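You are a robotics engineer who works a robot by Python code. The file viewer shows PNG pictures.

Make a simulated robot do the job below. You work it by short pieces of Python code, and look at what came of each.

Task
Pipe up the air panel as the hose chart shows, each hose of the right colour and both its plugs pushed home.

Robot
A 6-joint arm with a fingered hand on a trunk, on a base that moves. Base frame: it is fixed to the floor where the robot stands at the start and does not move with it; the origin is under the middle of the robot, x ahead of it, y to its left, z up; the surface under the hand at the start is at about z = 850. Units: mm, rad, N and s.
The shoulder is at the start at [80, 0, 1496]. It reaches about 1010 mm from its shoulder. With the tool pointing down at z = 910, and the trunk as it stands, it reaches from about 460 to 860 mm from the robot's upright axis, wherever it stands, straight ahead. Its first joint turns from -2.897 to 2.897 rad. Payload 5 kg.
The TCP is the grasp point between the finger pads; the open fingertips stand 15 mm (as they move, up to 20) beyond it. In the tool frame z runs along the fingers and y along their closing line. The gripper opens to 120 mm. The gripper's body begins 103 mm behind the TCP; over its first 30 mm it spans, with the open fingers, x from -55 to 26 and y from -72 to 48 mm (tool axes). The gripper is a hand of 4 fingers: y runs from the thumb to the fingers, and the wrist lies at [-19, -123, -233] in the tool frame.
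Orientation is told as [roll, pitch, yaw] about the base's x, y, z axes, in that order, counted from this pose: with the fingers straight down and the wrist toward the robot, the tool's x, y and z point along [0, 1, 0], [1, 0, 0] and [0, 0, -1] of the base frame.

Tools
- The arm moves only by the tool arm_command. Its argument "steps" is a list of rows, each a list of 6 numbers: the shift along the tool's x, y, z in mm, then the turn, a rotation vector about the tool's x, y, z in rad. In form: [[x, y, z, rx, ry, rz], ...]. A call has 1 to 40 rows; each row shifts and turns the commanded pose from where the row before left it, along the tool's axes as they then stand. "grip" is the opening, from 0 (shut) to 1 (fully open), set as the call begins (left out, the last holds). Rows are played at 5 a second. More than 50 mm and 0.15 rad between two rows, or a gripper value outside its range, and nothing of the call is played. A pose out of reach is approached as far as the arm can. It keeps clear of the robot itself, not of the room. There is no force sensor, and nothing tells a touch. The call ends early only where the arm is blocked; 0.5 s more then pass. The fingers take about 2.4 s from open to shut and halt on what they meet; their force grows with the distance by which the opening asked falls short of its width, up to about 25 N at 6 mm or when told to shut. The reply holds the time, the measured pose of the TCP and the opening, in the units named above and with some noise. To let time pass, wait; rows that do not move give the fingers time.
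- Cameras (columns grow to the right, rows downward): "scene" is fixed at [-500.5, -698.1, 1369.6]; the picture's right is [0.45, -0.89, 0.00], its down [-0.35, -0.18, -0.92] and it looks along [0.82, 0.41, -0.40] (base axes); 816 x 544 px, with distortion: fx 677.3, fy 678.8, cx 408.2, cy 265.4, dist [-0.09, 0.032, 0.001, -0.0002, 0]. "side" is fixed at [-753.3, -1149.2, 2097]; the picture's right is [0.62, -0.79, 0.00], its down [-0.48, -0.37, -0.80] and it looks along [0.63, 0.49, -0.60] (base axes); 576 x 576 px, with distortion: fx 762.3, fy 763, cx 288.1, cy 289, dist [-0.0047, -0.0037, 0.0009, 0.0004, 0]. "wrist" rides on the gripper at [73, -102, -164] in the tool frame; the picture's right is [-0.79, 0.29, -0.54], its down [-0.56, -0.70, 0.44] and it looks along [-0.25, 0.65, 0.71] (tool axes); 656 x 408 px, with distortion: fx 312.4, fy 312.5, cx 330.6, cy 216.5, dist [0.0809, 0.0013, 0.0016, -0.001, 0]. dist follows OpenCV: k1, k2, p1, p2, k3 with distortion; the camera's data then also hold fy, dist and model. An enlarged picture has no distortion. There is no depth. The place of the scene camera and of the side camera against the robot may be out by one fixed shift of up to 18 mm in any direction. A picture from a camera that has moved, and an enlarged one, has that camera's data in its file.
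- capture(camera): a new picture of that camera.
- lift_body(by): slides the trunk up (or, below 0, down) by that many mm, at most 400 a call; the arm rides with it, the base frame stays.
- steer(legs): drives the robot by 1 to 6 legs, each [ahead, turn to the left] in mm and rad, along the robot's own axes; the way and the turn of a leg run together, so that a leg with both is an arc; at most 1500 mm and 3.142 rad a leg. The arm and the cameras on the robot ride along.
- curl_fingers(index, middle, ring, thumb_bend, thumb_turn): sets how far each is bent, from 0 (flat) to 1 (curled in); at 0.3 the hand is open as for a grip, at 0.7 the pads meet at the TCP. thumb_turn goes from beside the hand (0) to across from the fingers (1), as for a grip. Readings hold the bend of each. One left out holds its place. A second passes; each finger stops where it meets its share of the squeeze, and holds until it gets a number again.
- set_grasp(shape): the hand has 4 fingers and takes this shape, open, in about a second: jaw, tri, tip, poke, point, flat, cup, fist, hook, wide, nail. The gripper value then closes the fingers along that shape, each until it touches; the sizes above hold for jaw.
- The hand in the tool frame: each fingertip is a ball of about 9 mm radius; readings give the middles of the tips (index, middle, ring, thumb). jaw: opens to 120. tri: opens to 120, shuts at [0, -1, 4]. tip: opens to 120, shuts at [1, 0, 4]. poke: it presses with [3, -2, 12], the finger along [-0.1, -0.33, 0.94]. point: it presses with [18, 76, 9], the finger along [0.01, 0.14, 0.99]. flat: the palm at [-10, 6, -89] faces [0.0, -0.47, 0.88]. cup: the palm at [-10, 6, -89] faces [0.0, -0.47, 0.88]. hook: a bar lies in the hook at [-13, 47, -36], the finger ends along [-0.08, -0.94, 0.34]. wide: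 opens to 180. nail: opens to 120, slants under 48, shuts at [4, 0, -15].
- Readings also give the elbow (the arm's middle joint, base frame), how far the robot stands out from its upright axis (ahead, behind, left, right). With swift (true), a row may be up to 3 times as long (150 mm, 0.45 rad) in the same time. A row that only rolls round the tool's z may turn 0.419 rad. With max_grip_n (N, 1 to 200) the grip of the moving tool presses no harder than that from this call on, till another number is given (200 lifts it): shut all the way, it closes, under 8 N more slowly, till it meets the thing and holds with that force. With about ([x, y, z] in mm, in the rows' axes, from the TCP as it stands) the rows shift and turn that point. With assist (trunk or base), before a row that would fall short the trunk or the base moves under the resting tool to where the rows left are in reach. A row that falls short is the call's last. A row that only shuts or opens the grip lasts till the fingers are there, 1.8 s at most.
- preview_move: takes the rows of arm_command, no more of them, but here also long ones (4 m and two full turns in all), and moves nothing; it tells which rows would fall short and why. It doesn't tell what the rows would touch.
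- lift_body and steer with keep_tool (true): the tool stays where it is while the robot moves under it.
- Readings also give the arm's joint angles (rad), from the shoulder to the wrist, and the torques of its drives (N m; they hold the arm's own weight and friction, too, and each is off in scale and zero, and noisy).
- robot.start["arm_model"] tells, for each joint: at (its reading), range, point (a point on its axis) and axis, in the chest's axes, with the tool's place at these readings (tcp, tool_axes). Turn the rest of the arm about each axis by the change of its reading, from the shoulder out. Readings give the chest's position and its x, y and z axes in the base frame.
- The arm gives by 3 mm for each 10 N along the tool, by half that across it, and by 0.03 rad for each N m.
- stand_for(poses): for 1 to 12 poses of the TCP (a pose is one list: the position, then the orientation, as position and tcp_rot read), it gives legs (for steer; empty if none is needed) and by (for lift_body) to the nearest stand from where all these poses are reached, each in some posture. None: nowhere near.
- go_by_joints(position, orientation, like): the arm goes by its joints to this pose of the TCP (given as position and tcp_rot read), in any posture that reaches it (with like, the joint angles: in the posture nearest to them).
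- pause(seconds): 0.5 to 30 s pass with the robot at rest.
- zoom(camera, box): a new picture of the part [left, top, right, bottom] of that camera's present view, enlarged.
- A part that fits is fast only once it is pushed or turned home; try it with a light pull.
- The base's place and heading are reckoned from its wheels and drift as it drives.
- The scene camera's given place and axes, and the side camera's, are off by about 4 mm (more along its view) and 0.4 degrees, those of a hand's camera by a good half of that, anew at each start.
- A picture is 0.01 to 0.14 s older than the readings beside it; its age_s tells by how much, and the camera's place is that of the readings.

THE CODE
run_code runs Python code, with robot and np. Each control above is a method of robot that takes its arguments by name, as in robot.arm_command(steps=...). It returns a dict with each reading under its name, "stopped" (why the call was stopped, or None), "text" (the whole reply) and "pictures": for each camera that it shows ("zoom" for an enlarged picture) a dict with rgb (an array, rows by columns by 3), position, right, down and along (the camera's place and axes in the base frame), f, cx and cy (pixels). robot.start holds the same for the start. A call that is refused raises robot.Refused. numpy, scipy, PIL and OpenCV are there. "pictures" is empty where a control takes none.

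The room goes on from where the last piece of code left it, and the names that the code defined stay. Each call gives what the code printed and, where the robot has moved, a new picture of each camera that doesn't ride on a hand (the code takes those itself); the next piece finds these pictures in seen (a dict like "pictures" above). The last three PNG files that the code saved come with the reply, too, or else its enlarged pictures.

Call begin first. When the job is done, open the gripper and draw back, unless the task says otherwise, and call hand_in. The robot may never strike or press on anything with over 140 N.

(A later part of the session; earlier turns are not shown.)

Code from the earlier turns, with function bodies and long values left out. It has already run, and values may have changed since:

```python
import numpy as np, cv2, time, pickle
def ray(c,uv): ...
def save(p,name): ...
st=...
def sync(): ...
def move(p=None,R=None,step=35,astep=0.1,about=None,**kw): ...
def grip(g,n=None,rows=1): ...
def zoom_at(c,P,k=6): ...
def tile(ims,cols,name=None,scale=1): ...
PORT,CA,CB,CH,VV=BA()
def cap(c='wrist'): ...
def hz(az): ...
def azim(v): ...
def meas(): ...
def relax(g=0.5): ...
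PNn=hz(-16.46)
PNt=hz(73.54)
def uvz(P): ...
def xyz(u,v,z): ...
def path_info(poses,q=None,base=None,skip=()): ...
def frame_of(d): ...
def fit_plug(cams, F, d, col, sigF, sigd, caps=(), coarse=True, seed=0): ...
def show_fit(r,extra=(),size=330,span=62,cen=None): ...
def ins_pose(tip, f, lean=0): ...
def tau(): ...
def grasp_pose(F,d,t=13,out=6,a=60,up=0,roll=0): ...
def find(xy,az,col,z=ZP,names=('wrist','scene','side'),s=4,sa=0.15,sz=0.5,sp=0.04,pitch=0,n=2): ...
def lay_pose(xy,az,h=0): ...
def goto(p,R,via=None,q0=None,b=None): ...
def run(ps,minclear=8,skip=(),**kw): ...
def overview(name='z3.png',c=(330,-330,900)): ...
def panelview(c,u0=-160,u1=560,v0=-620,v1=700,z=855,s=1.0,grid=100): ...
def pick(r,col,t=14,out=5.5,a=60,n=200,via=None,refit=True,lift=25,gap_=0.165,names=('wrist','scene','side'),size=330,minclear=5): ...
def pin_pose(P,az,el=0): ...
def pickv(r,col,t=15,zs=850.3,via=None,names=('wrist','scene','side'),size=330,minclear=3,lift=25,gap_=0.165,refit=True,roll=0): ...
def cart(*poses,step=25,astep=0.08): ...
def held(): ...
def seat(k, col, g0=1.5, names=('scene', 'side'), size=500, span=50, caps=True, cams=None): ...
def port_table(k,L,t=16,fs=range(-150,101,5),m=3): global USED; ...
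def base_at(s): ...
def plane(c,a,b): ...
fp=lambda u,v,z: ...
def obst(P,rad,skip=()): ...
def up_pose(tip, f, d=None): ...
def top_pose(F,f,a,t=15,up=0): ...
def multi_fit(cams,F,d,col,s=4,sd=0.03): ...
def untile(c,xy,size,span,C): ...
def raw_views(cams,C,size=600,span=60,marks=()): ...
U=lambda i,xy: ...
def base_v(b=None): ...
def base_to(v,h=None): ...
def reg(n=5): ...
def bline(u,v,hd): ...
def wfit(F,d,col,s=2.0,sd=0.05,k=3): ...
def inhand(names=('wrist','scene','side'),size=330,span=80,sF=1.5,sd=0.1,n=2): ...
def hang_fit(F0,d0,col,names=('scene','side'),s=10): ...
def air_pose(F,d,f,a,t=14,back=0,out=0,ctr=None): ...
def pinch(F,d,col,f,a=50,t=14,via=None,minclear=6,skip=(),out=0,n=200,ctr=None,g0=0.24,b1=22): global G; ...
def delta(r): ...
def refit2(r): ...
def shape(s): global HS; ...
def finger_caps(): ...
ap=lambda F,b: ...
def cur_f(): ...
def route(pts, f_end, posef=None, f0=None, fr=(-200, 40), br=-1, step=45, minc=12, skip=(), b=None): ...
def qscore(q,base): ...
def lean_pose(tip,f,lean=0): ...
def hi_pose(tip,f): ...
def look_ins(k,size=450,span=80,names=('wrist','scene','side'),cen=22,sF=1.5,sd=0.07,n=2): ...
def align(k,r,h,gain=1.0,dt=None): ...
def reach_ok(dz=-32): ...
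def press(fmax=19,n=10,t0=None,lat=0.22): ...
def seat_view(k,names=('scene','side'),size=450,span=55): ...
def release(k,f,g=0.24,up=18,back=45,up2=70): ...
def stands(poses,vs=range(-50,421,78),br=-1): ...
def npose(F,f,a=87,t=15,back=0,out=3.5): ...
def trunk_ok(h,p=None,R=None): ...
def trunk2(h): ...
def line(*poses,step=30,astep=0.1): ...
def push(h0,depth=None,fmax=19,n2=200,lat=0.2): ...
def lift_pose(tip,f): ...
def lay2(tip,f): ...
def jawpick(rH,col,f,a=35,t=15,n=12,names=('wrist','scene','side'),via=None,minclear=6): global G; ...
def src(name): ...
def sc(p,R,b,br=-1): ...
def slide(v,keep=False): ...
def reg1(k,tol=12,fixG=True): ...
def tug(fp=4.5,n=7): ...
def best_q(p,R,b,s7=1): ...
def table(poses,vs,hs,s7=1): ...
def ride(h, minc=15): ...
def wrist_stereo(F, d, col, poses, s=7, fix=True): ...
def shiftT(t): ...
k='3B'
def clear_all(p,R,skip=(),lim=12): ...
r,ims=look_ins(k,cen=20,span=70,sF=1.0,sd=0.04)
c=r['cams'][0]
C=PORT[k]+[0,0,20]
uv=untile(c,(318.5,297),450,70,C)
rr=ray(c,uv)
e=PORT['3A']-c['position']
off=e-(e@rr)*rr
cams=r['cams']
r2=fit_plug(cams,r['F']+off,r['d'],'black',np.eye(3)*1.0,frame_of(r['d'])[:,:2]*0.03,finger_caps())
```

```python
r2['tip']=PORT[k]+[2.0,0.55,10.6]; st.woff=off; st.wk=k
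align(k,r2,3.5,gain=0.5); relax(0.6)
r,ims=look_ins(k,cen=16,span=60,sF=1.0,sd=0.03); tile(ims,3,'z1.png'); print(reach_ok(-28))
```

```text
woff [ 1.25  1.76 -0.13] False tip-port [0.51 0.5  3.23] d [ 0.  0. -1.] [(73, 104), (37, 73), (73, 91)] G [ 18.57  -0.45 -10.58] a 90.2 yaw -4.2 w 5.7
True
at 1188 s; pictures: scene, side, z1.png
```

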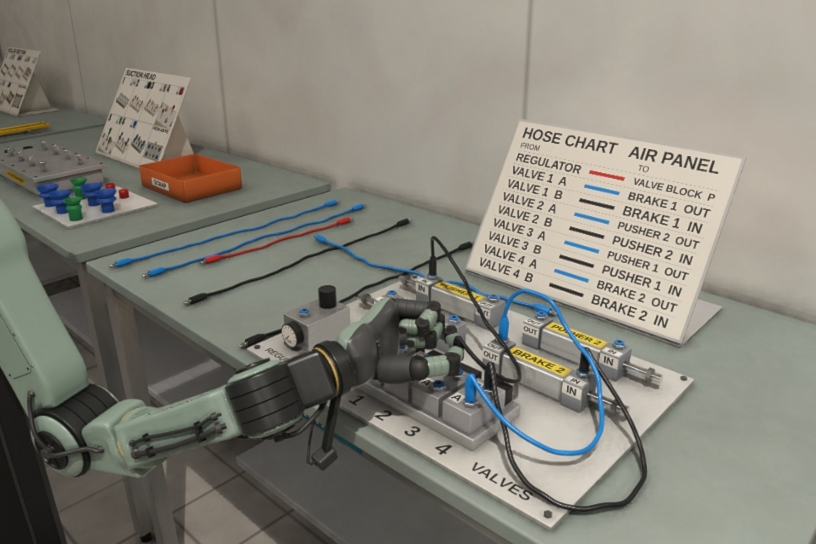

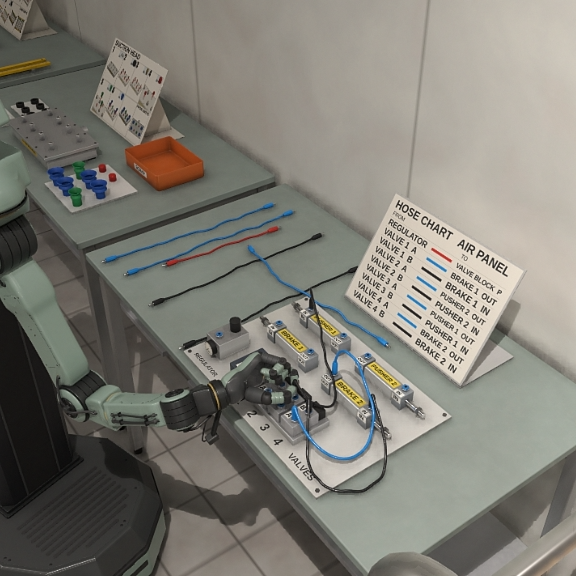

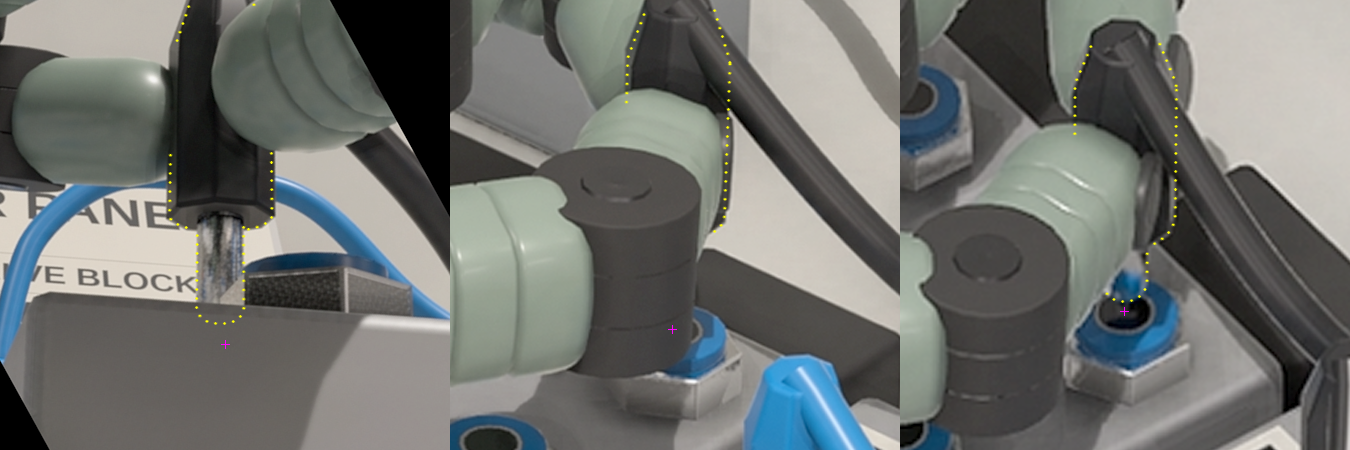

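```python
move(st.p+[-0.4,-0.2,0])
ok=push(3.3,lat=0); print(ok)
tile(seat_view(k)+[zoom_at('side',PORT['1A'],6)['rgb'][63:513,63:513]],3,'z1.png')
```

```text
0.7:-0(-0,-0) 2.1:0(-1,0) 3.1:1(-0,0) 6.0:2(-1,1) 7.7:2(2,0) 8.0:4(-1,3) 10.4:4(-1,2) 10.4:6(-2,3) 11.2:10(-2,4) 11.1:11(-2,4) 13.2:14(-3,4) 14.0:15(-2,4) 15.5:13(-6,4) 16.5:13(-4,3) 16.9:16(-6,3) w 4.0
True
at 1196 s; pictures: scene, side, z1.png
```

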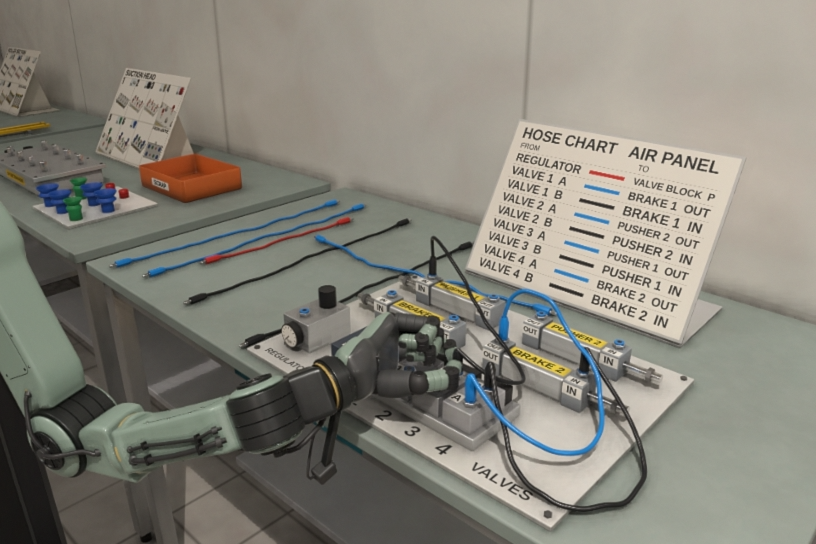

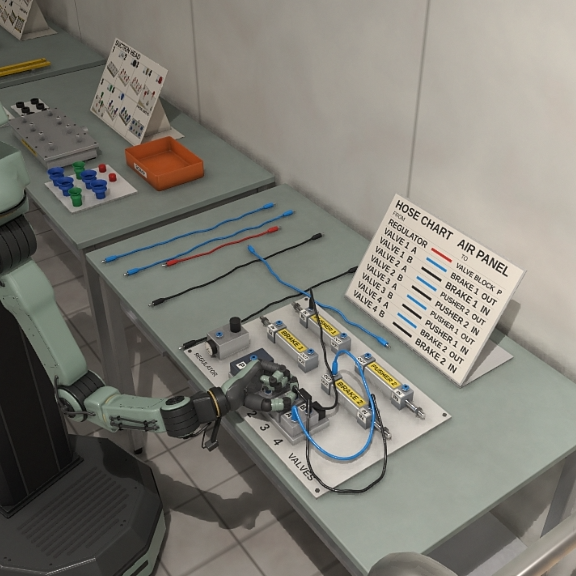

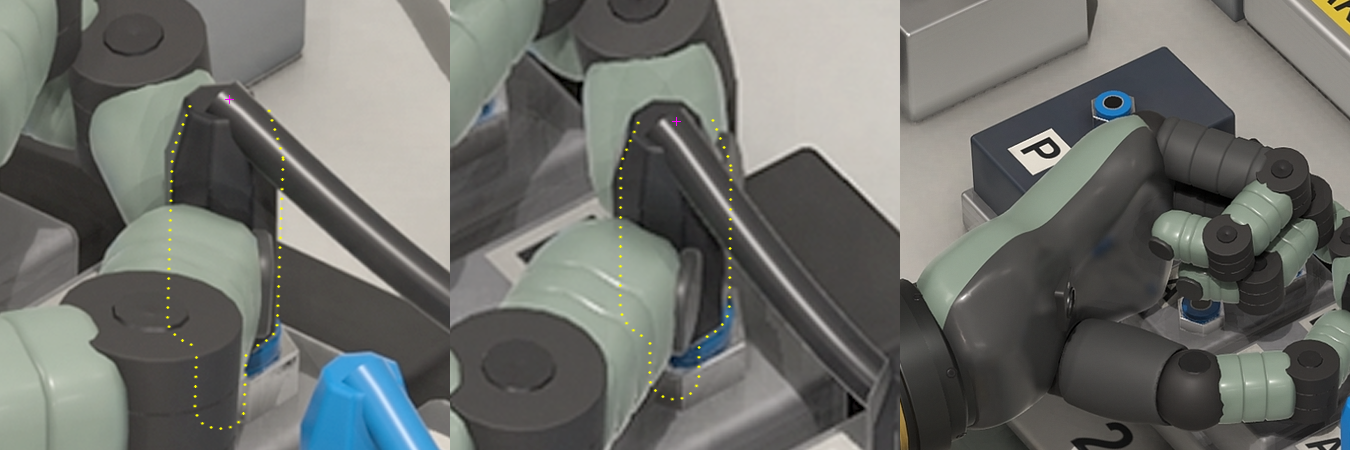

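```python
tug()
release(k,-62,g=0.16,up=6,back=30)
move(st.p-hz(-62)*60+[0,0,30])
tile(seat_view(k),2,'z1.png'); overview(c=xyz(120,-20,930))
```

```text
tug 0.6:2.9 0.9:1.0 1.3:-0.9 1.5:-2.7 1.9:-5.0
at 1204 s; pictures: scene, side, z1.png, z3.png
```

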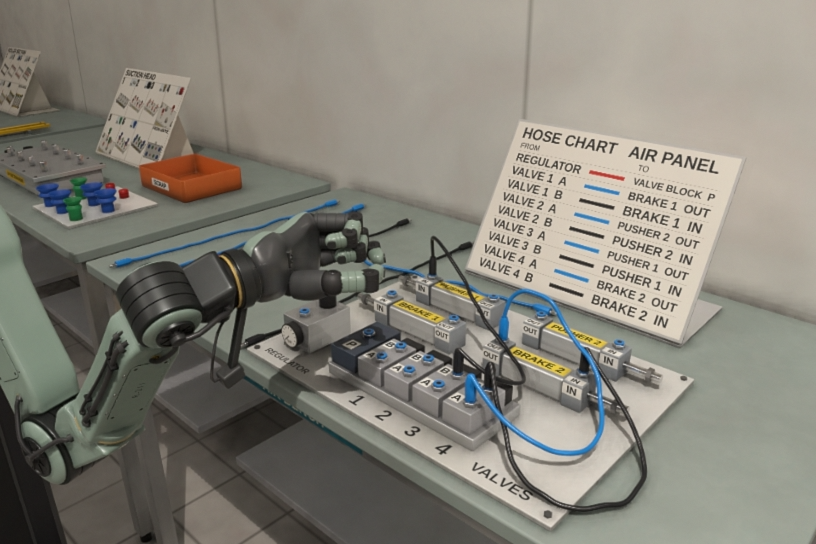

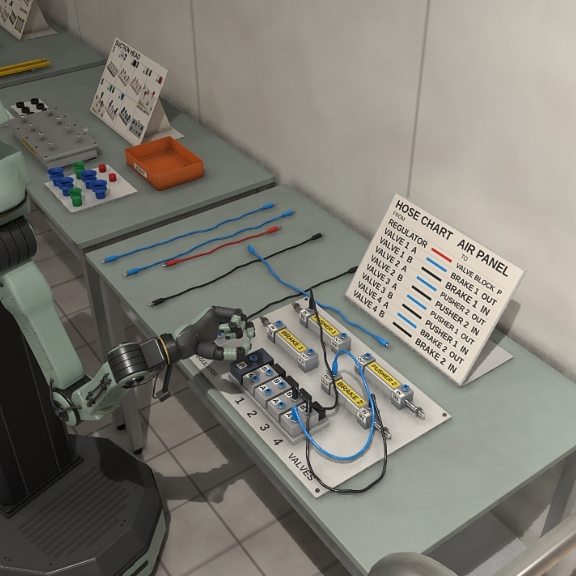

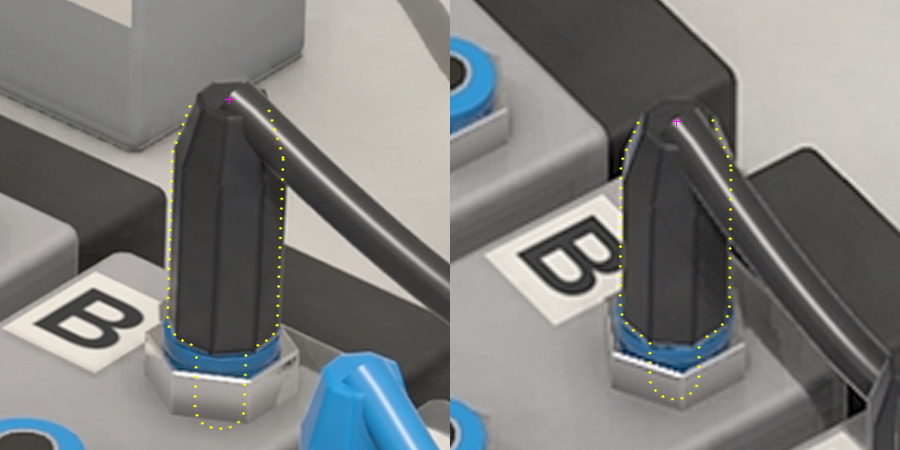

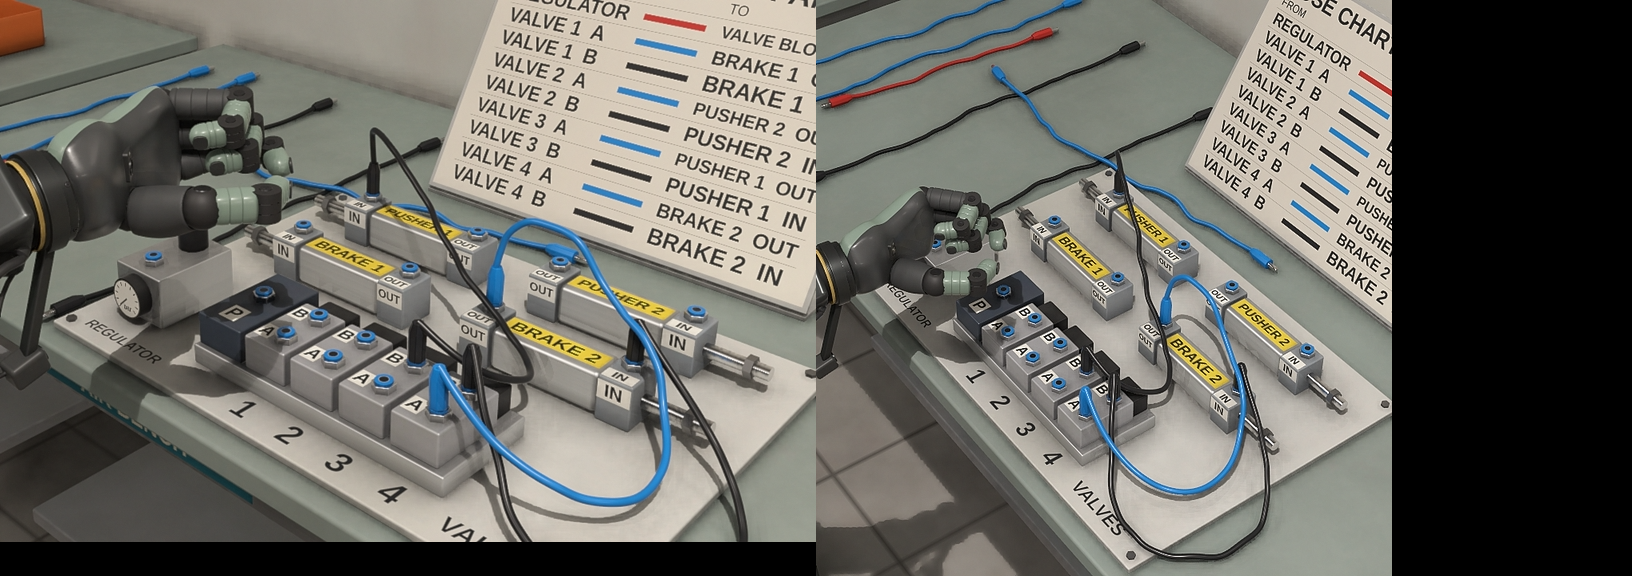

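```python
pts=[xyz(345,515,857),xyz(360,-45,857),xyz(-15,450,857),xyz(515,455,857),xyz(105,588,857),xyz(445,565,857)]
def crop(c,P,span=110,size=270):
    z=zoom_at(c,P,6); return raw_views([z],P,size=size,span=span)[0]
tile([crop(c,P) for c in ('scene','side') for P in pts],6,'z1.png')
pv=panelview(cap('side'),v0=-320,v1=800,s=1.0); print(type(pv),getattr(pv,'shape',None)); save(pv,'z2.png')
```

```text
<class 'numpy.ndarray'> (720, 1120, 3)
at 1204 s; pictures: z1.png, z2.png
```

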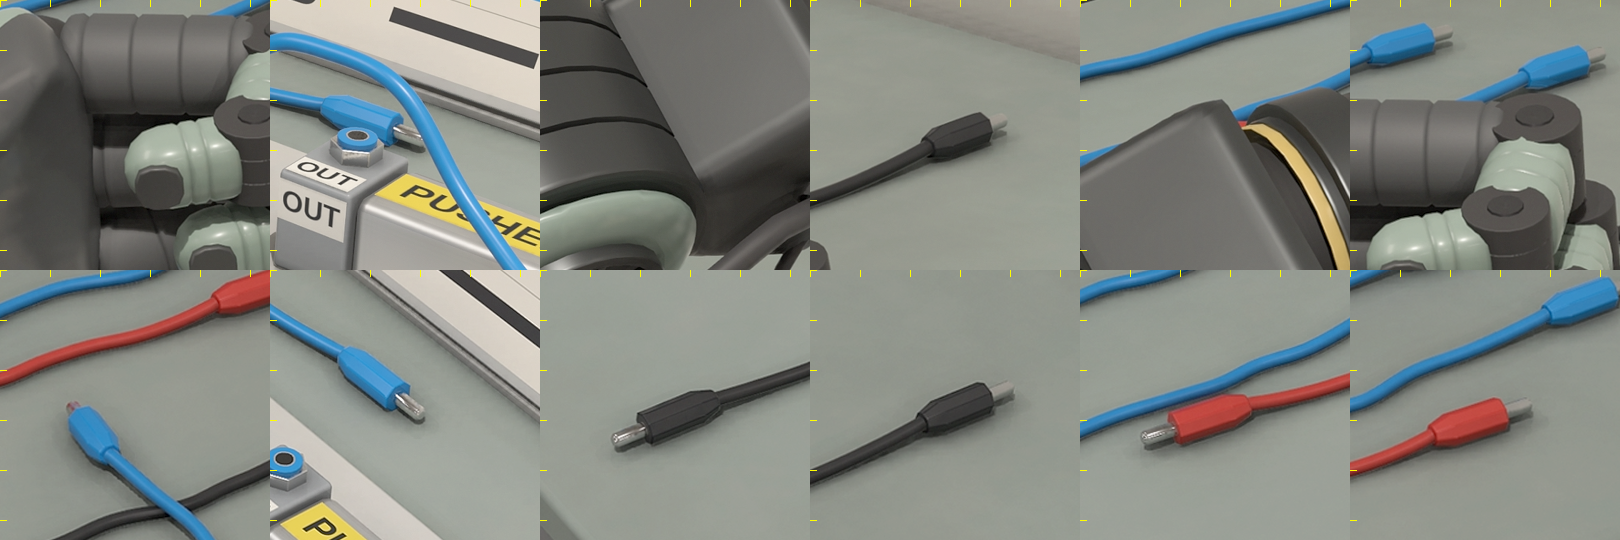

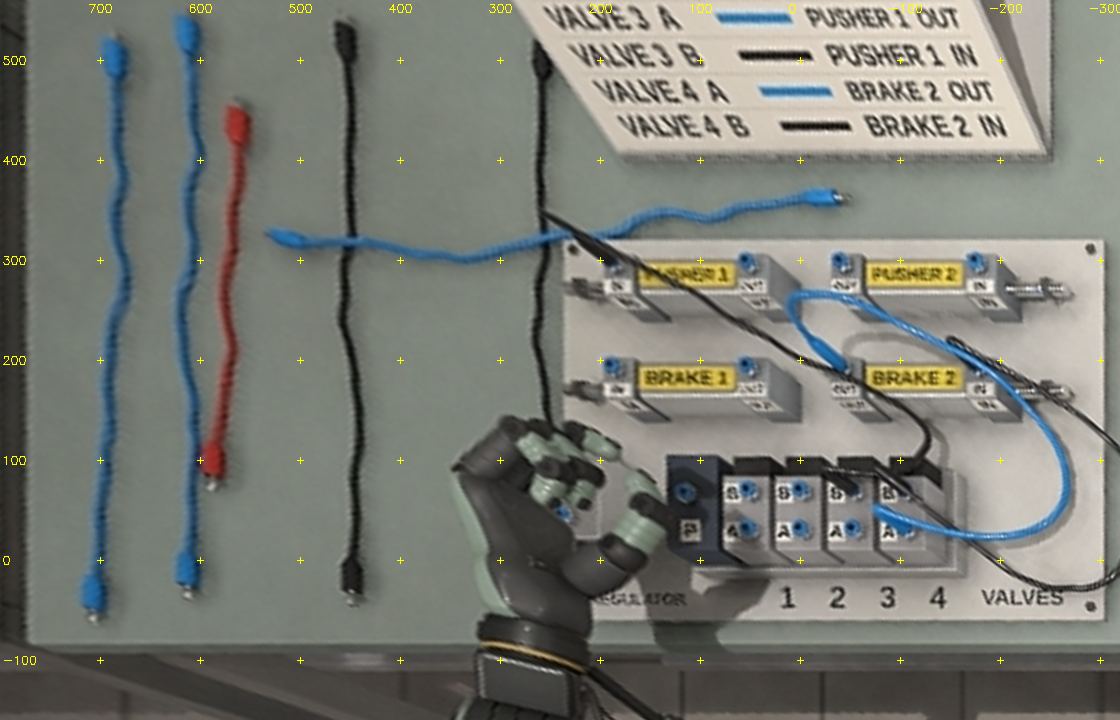

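```python
rX=find(xyz(325,525,856)[:2],62,'blue',names=('side',),s=5,sa=0.2)
print(uvz(rX['F']))
def table2(poses,vs,hs):
    print('     ',' '.join('%6d'%h for h in hs))
    for v in vs: print(v,' ',' '.join('%6.2f'%min(sc(p,R,base_to(v,h)[0]) for p,R in poses) for h in hs))
hs=range(1346,1557,35)
table2([grasp_pose(rX['F'],rX['d'],15,2.9,90,up=u) for u in (0,65)],range(450,801,70),hs)
table2([ins_pose(xyz(250,450,1400),-110,10),ins_pose(xyz(-150,350,1400),-110,10),ins_pose(xyz(-150,350,1260),-110,10)],range(450,801,70),hs)
```

```text
found [645.12  85.02 855.42] az 60.6 pitch -5.1 [(105, 106)]
[322.66 519.51 855.42]
        1346   1381   1416   1451   1486   1521   1556
450    -0.26  -0.10   0.07   0.25   0.43   0.39   0.06
520    -0.24  -0.08   0.09   0.27   0.45   0.35  -0.07
590    -0.20  -0.04   0.14   0.32   0.45   0.21  -9.00
660    -0.12   0.05   0.23   0.40   0.25  -9.00  -9.00
730     0.02   0.20   0.37   0.15  -9.00  -9.00  -9.00
800     0.25   0.15  -9.00  -9.00  -9.00  -9.00  -9.00
        1346   1381   1416   1451   1486   1521   1556
450    -0.26  -0.27  -0.23  -0.25  -0.26  -0.27  -0.22
520    -0.40  -0.39  -0.36  -0.39  -0.40  -0.39  -0.35
590    -0.48  -0.46  -0.44  -0.47  -0.48  -0.46  -0.42
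660    -0.45  -0.44  -0.41  -0.44  -0.45  -0.44  -0.40
730    -0.34  -0.33  -0.31  -0.33  -0.34  -0.33  -0.30
800    -0.18  -0.17  -0.15  -0.17  -0.18  -0.17  -0.14
at 1204 s; pictures: 2207_zoom.png
```

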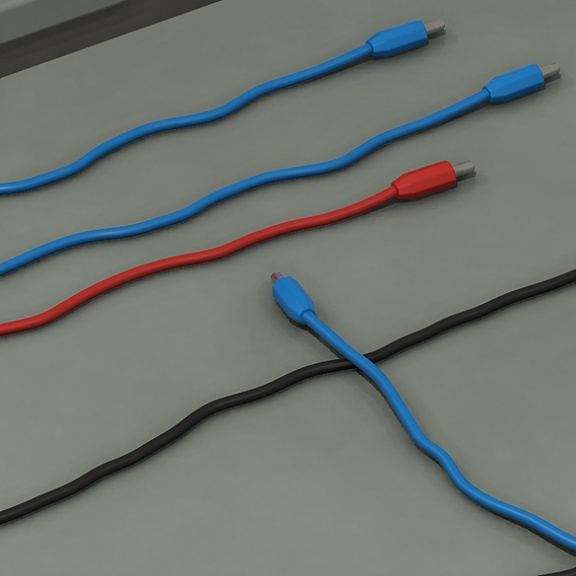

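```python
for v in (300,380):
  for bv in (100,250,600,700,800):
    out=[]
    for f in range(-200,21,20):
        for ln in (10,35,60,85):
            p,R=ins_pose(xyz(-125,v,1385),f,ln)
            for h in (1400,1556):
                out.append((sc(p,R,base_to(bv,h)[0]),f,ln,h))
    print(v,bv,sorted(out)[::-1][:5])
```

```text
300 100 [(-0.05, -120, 10, 1400), (-0.07, -100, 35, 1400), (-0.08, -100, 10, 1400), (-0.11, -200, 10, 1400), (-0.15, -40, 10, 1400)]
300 250 [(0.14, -120, 35, 1400), (0.14, -140, 10, 1400), (0.07, -160, 10, 1400), (0.06, -140, 35, 1400), (0.02, -100, 35, 1400)]
300 600 [(0.21, -160, 10, 1400), (0.2, 0, 10, 1400), (0.19, -180, 10, 1400), (0.18, -160, 10, 1556), (0.13, -20, 10, 1556)]
300 700 [(0.31, -160, 10, 1400), (0.3, -160, 10, 1556), (0.22, -20, 10, 1400), (0.2, -40, 10, 1556), (0.2, -180, 10, 1400)]
300 800 [(0.42, -160, 10, 1556), (0.36, -160, 10, 1400), (0.3, -40, 10, 1556), (0.3, -40, 10, 1400), (0.27, -140, 10, 1556)]
380 100 [(-0.07, -100, 10, 1400), (-0.15, -80, 35, 1400), (-0.19, -80, 35, 1556), (-0.19, -80, 10, 1400), (-0.2, -100, 35, 1400)]
380 250 [(0.06, -120, 10, 1400), (0.05, -100, 35, 1400), (-0.01, -100, 10, 1400), (-0.01, -140, 10, 1400), (-0.03, -120, 35, 1400)]
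380 600 [(0.23, -160, 10, 1400), (0.19, 20, 10, 1400), (0.16, -180, 10, 1400), (0.12, 0, 10, 1400), (0.08, -160, 10, 1556)]
380 700 [(0.28, -160, 10, 1400), (0.2, -20, 10, 1400), (0.2, -160, 10, 1556), (0.17, 0, 10, 1400), (0.17, -180, 10, 1400)]
380 800 [(0.32, -160, 10, 1556), (0.31, -160, 10, 1400), (0.27, -40, 10, 1556), (0.26, -40, 10, 1400), (0.21, -20, 10, 1400)]
at 1204 s; pictures: none, as the robot has not moved
```

```python
ride(1435); slide(680); sync()
grip(0.165,n=200,rows=1)
gp=lambda up:grasp_pose(rX['F'],hz(azim(rX['d'])),15,2.9,90,up=up)
run(goto(*gp(70),via=[gp(220)]))
reg()
r=find(rX['F'][:2],azim(rX['d']),'blue',names=('wrist',),s=4,sa=0.1,sp=0.08)
tile(show_fit(r,size=400,span=100)+[cv2.resize(cap()['rgb'],None,fx=400/408,fy=400/408)[:400,:400]],2,'z1.png')
```

```text
ride clear (135.4, '3B', 1)
[-38.3, 450.6, -1.606] None 
{'ok': True, 'n': 31, 'q': array([-1.15,  0.65,  0.  ,  1.07, -0.05, -1.08,  0.08]), 'jump': 0.1, 'clear': (68.1, 'table', 0, 30), 'score': 0.2}
no registration 0
found [642.34  75.2  856.48] az 60.7 pitch -1.8 [(123, 144)]
at 1216 s; pictures: scene, side, z1.png
```

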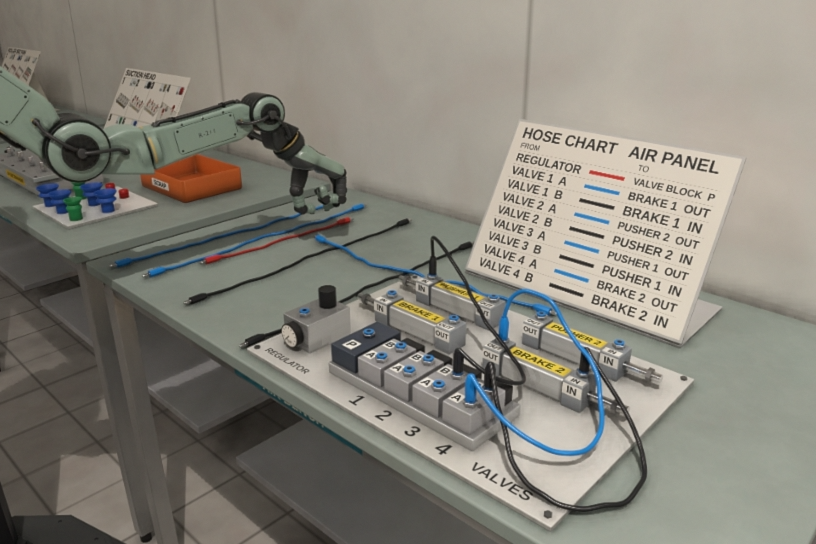

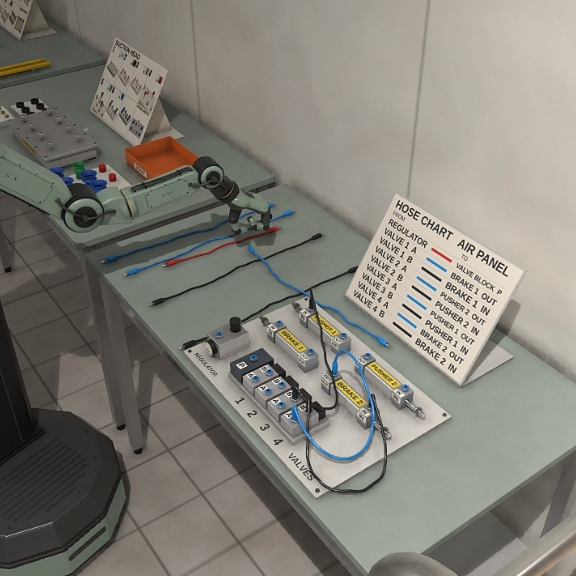

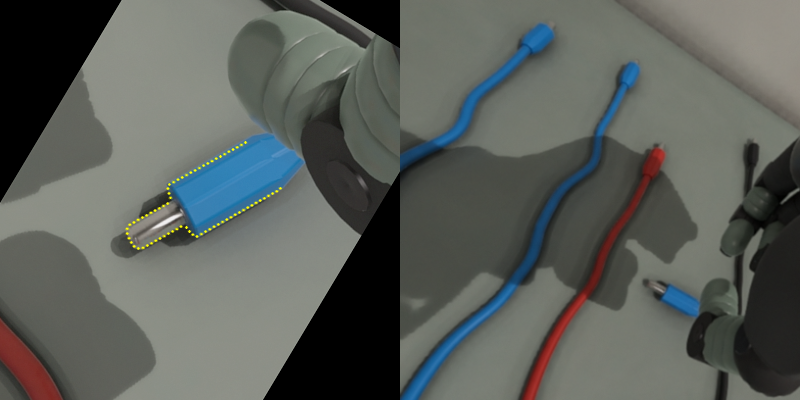

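```python
r1=find(rX['F'][:2],60.7,'blue',names=('scene','side'),s=2,sa=0.05,sp=0.04,pitch=-2)
t=r1['F']-r['F']; t[2]=0; print(t); shiftT(t); r['F']=r['F']+t
ims=pickv(r,'blue',via=[],names=('wrist',))
ims+=inhand(names=('wrist','scene','side'))
tile(ims,3,'z1.png')
```

```text
found [644.33  84.39 856.3 ] az 60.3 pitch -5.6 [(96, 99), (102, 104)]
[1.99 9.19 0.  ]
{'ok': True, 'n': 2, 'q': array([-1.14,  0.66,  0.  ,  0.92, -0.04, -0.94,  0.07]), 'jump': 0.09, 'clear': (23.4, 'table', 0, 1), 'score': 0.34}
found [645.5   85.72 856.67] az 62.9 pitch -1.6 [(124, 137)]
touch at -1.7 [0.34 0.6  1.3 ] [0.27 0.92 3.71]
width 9.6 7.3
{'t': 14.9, 'out': 2.1, 'a': 85.2, 'yaw': -3.0} [(103, 124)] y -1.3 w 6.9 t 1227.9
G [ 17.9   -1.1  -11.95] a 88.2 yaw -5.4 [(88, 116), (46, 55), (31, 51)] w 6.9
at 1228 s; pictures: scene, side, z1.png
```

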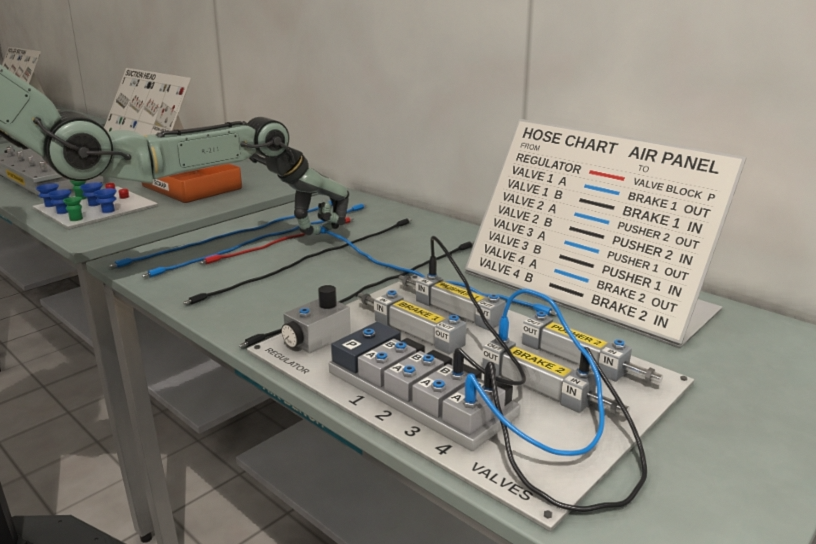

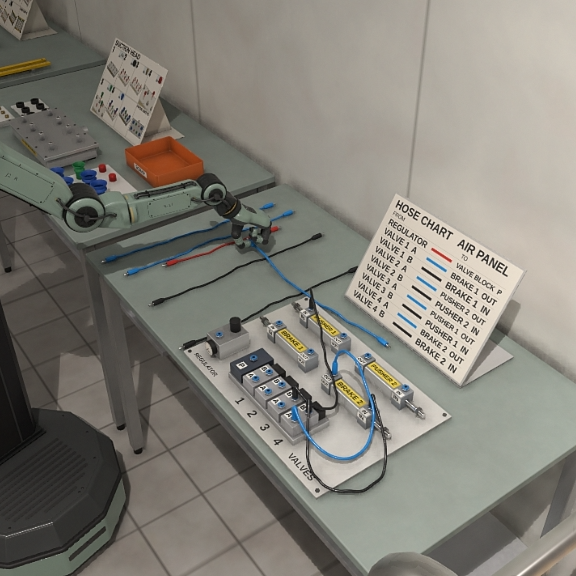

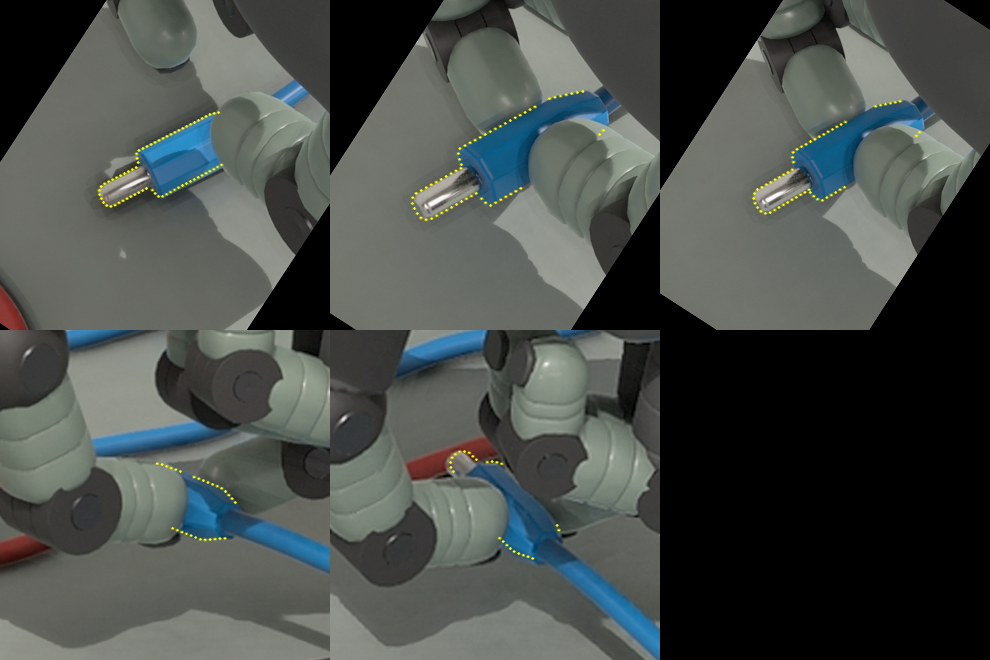

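```python
move(st.p+[0,0,70]-15*PNt,step=15)
ims=inhand(span=140)
tile(ims,3,'z1.png')
```

```text
G [ 19.96   0.18 -11.72] a 89.6 yaw -8.3 [(104, 108), (44, 53), (28, 55)] w 6.5
at 1230 s; pictures: scene, side, z1.png
```

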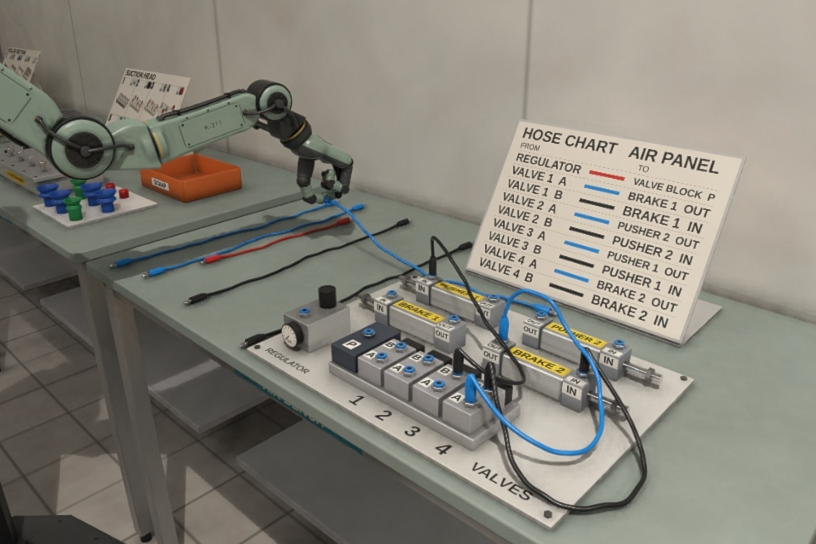

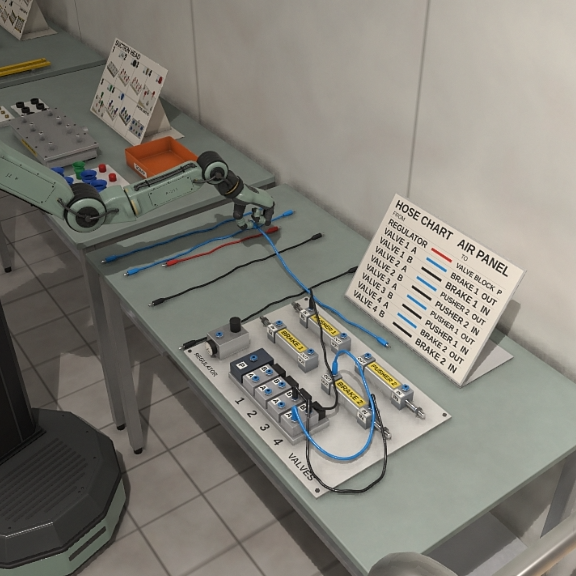

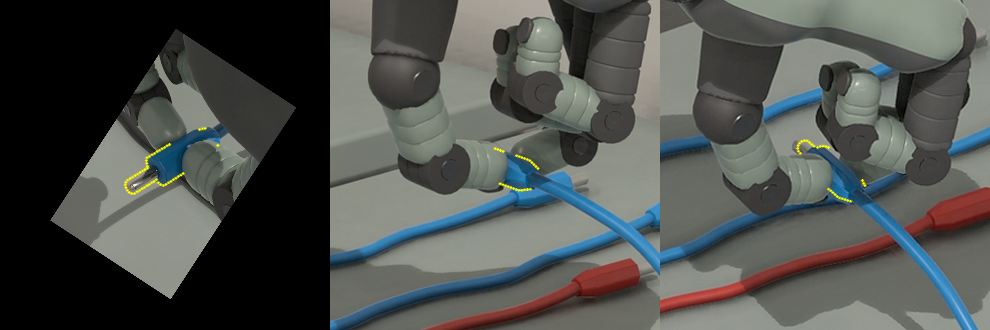

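```python
vp=lambda u,v,z,f:ins_pose(xyz(u,v,z),f,90)
print(cur_f(),uvz(st.p))
ps=cart(vp(335,650,930,-112),vp(335,790,925,-105),vp(250,750,920,-80),vp(150,680,915,-55),vp(60,590,910,-35))
print({k_:x for k_,x in path_info(ps).items()})
table2([vp(60,590,910,-35)],range(400,681,40),range(1436,1557,30))
table2([vp(-205,520,895,-15),vp(-100,530,895,-15)],range(400,681,40),range(1436,1557,30))
```

```text
-117.12685104085374 [320.85 486.64 937.2 ]
{'ok': True, 'n': 30, 'q': array([-0.99,  0.32,  0.  ,  1.58,  0.65, -1.75, -1.25]), 'margin': 0.25, 'jump': 0.11, 'clear': (53.6, 'table', 0, 29), 'sing': 1.05, 'score': 0.09}
        1436   1466   1496   1526   1556
400     0.27   0.27   0.27   0.27   0.27
440     0.31   0.31   0.30   0.30   0.30
480     0.36   0.35   0.34   0.34   0.34
520     0.37   0.40   0.39   0.39   0.39
560     0.33   0.40   0.45   0.45   0.45
600     0.29   0.36   0.43   0.47   0.49
640     0.26   0.33   0.40   0.44   0.52
680     0.24   0.31   0.37   0.41   0.52
        1436   1466   1496   1526   1556
400     0.21   0.29   0.29   0.29   0.29
440     0.21   0.26   0.26   0.26   0.26
480     0.14   0.15   0.15   0.15   0.14
520     0.03   0.02   0.02   0.02   0.02
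560    -0.03  -0.02  -0.03  -0.03  -0.02
600    -0.12  -0.05   0.02   0.01   0.02
640    -0.19  -0.12  -0.05   0.03   0.10
680    -0.24  -0.17  -0.10  -0.02   0.05
at 1230 s; pictures: none, as the robot has not moved
```

```python
run(cart(vp(335,650,930,-112),vp(335,790,925,-105),step=20))
ims=inhand(names=('wrist',)); 
overview(c=xyz(300,400,880))
```

```text
{'ok': True, 'n': 15, 'q': array([-1.52,  0.73,  0.  ,  0.93, -0.22, -1.05,  0.39]), 'jump': 0.04, 'clear': (68.6, 'table', 0, 14), 'score': 0.34}
G [ 19.36   0.15 -10.41] a 88.6 yaw -4.3 [(102, 111)] w 6.5
at 1233 s; pictures: scene, side, z3.png
```

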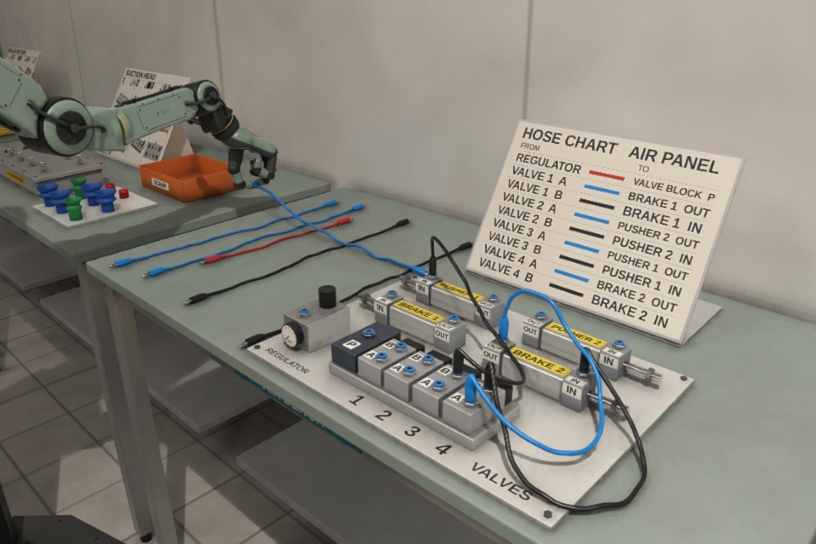

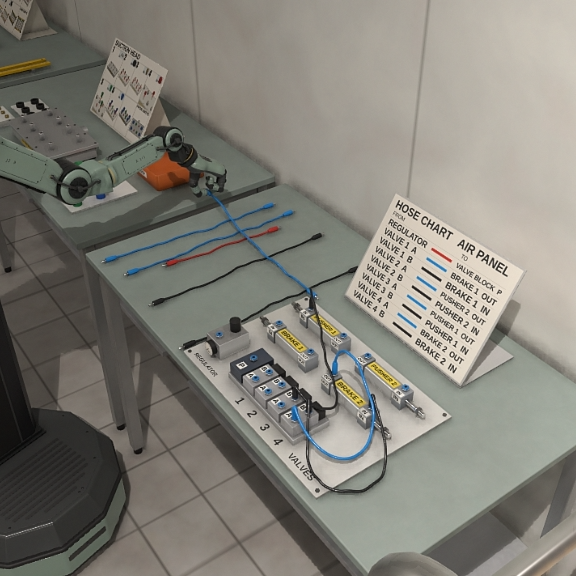

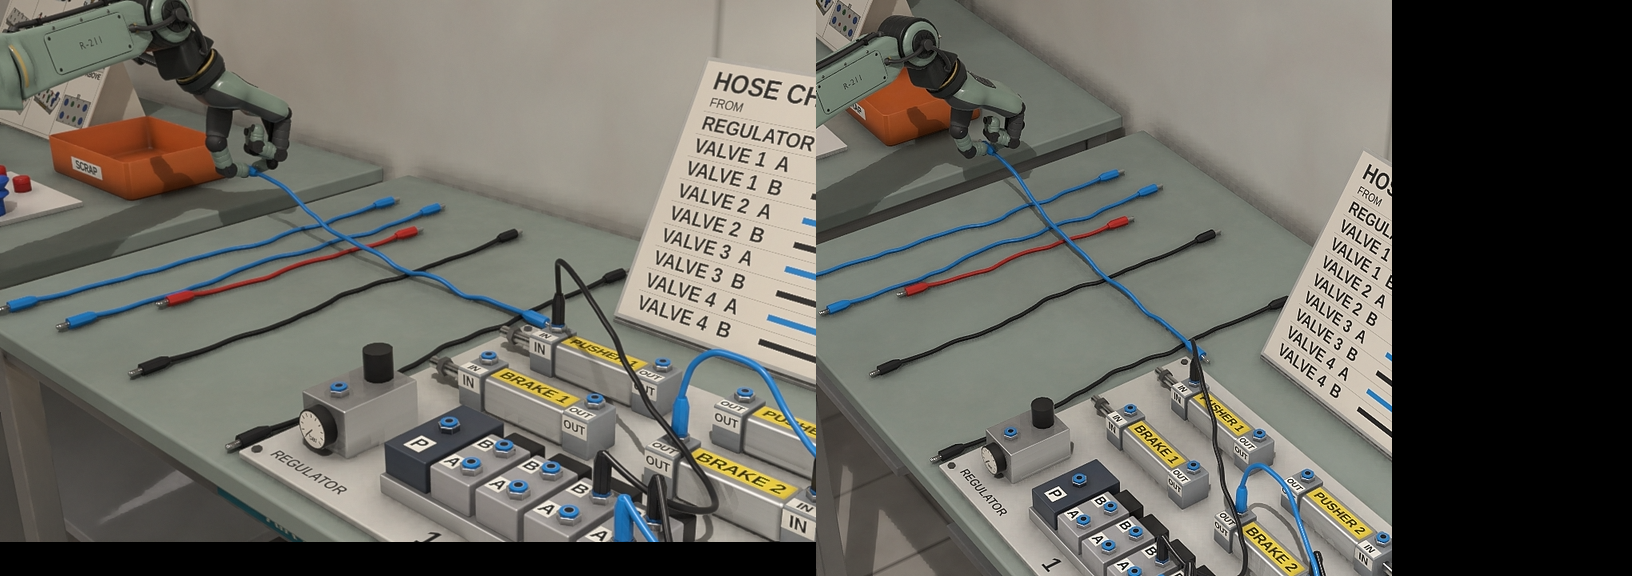

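```python
run(cart(vp(250,785,925,-90),vp(130,730,925,-70),vp(30,640,920,-48),step=20))
trunk2(1520); sync(); print([sc(st.p,st.R,base_to(v)[0]) for v in range(680,429,-50)])
slide(425,keep=True); sync()
run(cart(vp(-90,545,910,-28),vp(-205,515,890,-20),step=20))
ims=inhand(names=('wrist',)); 
overview(c=xyz(50,450,880))
```

```text
{'ok': True, 'n': 19, 'q': array([-1.06,  0.18,  0.  ,  1.82,  0.61, -1.72, -1.01]), 'jump': 0.11, 'clear': (64.7, 'table', 0, 18), 'score': 0.09}
trunk 1520 (0.27, 192.0)
[0.49, 0.42, 0.36, 0.32, 0.29, 0.26]
[-47.8, 175.7, -1.61] None 
{'ok': True, 'n': 15, 'q': array([-1.52, -0.48,  0.  ,  2.08,  0.62, -1.4 , -1.25]), 'jump': 0.07, 'clear': (49.0, 'table', 0, 9), 'score': 0.27}
G [19.39 -3.   -8.23] a 92.2 yaw -9.7 [(91, 102)] w 5.4
at 1249 s; pictures: scene, side, z3.png
```

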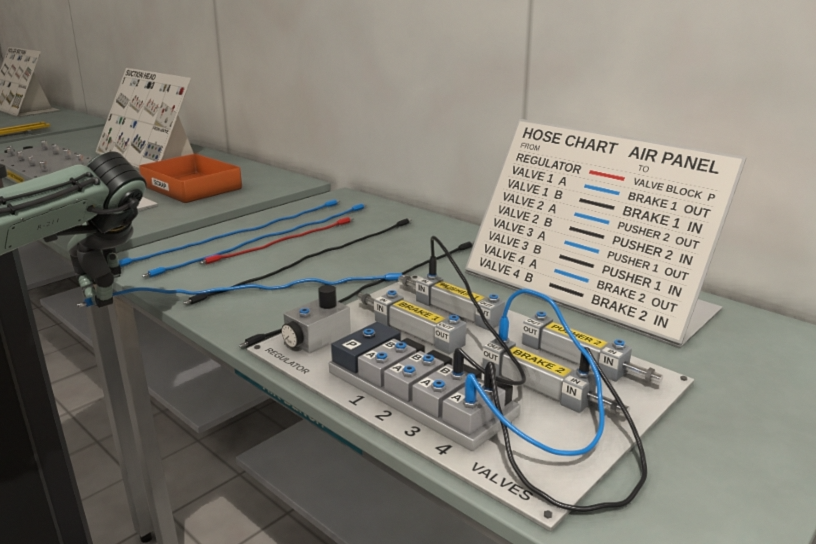

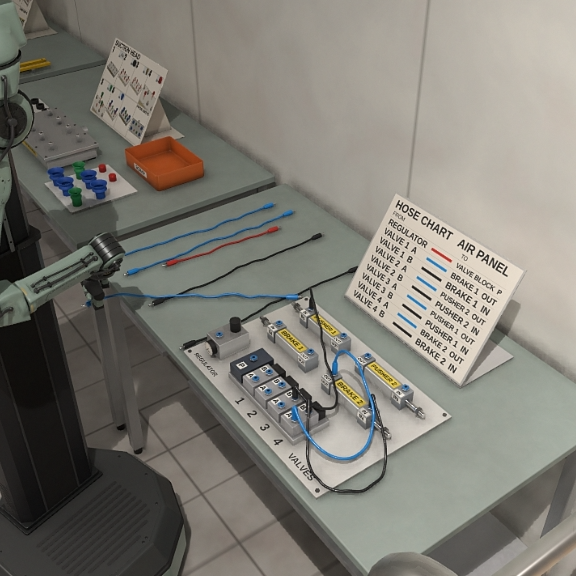

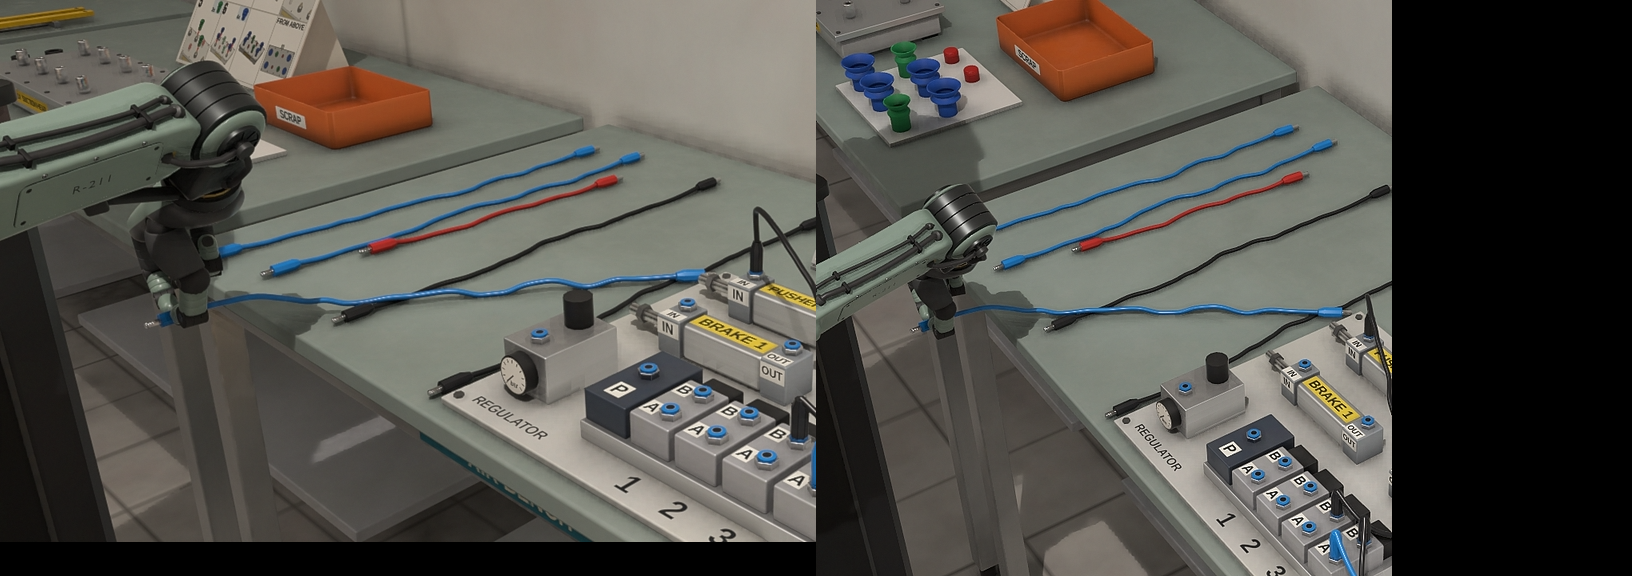

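```python
move(st.p+[0,0,15]-20*PNn)
slide(295); sync()
run(cart(vp(-212,380,885,-25),ins_pose(xyz(-205,380,835),-25,70),step=15))
print(uvz(st.p))
grip(0.25,n=200,rows=6); move(st.p+[0,0,70],step=20); robot.pause(seconds=2.0)
overview(c=xyz(0,350,860))
```

```text
[-54.4, 46.6, -1.602] None 
{'ok': True, 'n': 8, 'q': array([-2.17, -0.77,  0.  ,  2.02, -0.04, -0.45, -0.5 ]), 'jump': 0.38, 'clear': (59.6, 'table', 11, 7), 'score': -0.09}
Traceback (most recent call last):
  File "code224", line 3, in <module>
    run(cart(vp(-212,380,885,-25),ins_pose(xyz(-205,380,835),-25,70),step=15))
    ~~~^^^^^^^^^^^^^^^^^^^^^^^^^^^^^^^^^^^^^^^^^^^^^^^^^^^^^^^^^^^^^^^^^^^^^^^
MoveErr: would fall short: row 7, 8 (row 7: the arm would meet the robot's body; short by 8.0 mm and 0.07 rad; no clear posture reaches the last pose from here; it does with the base -300.0 mm ahead and 0.0 to the left; it does with the tool turned by [-0.035, 0.262, -0.052] rad about the base axes; with assist the robot looks for a place from which the rows are in reach)
fingertips at the last pose, as now bent (base frame): [[119.0, 82.0, 852.0], [106.0, 70.0, 907.0], [118.0, 57.0, 924.0], [107.0, 60.0, 853.0]]
at 1252 s; pictures: scene, side
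```

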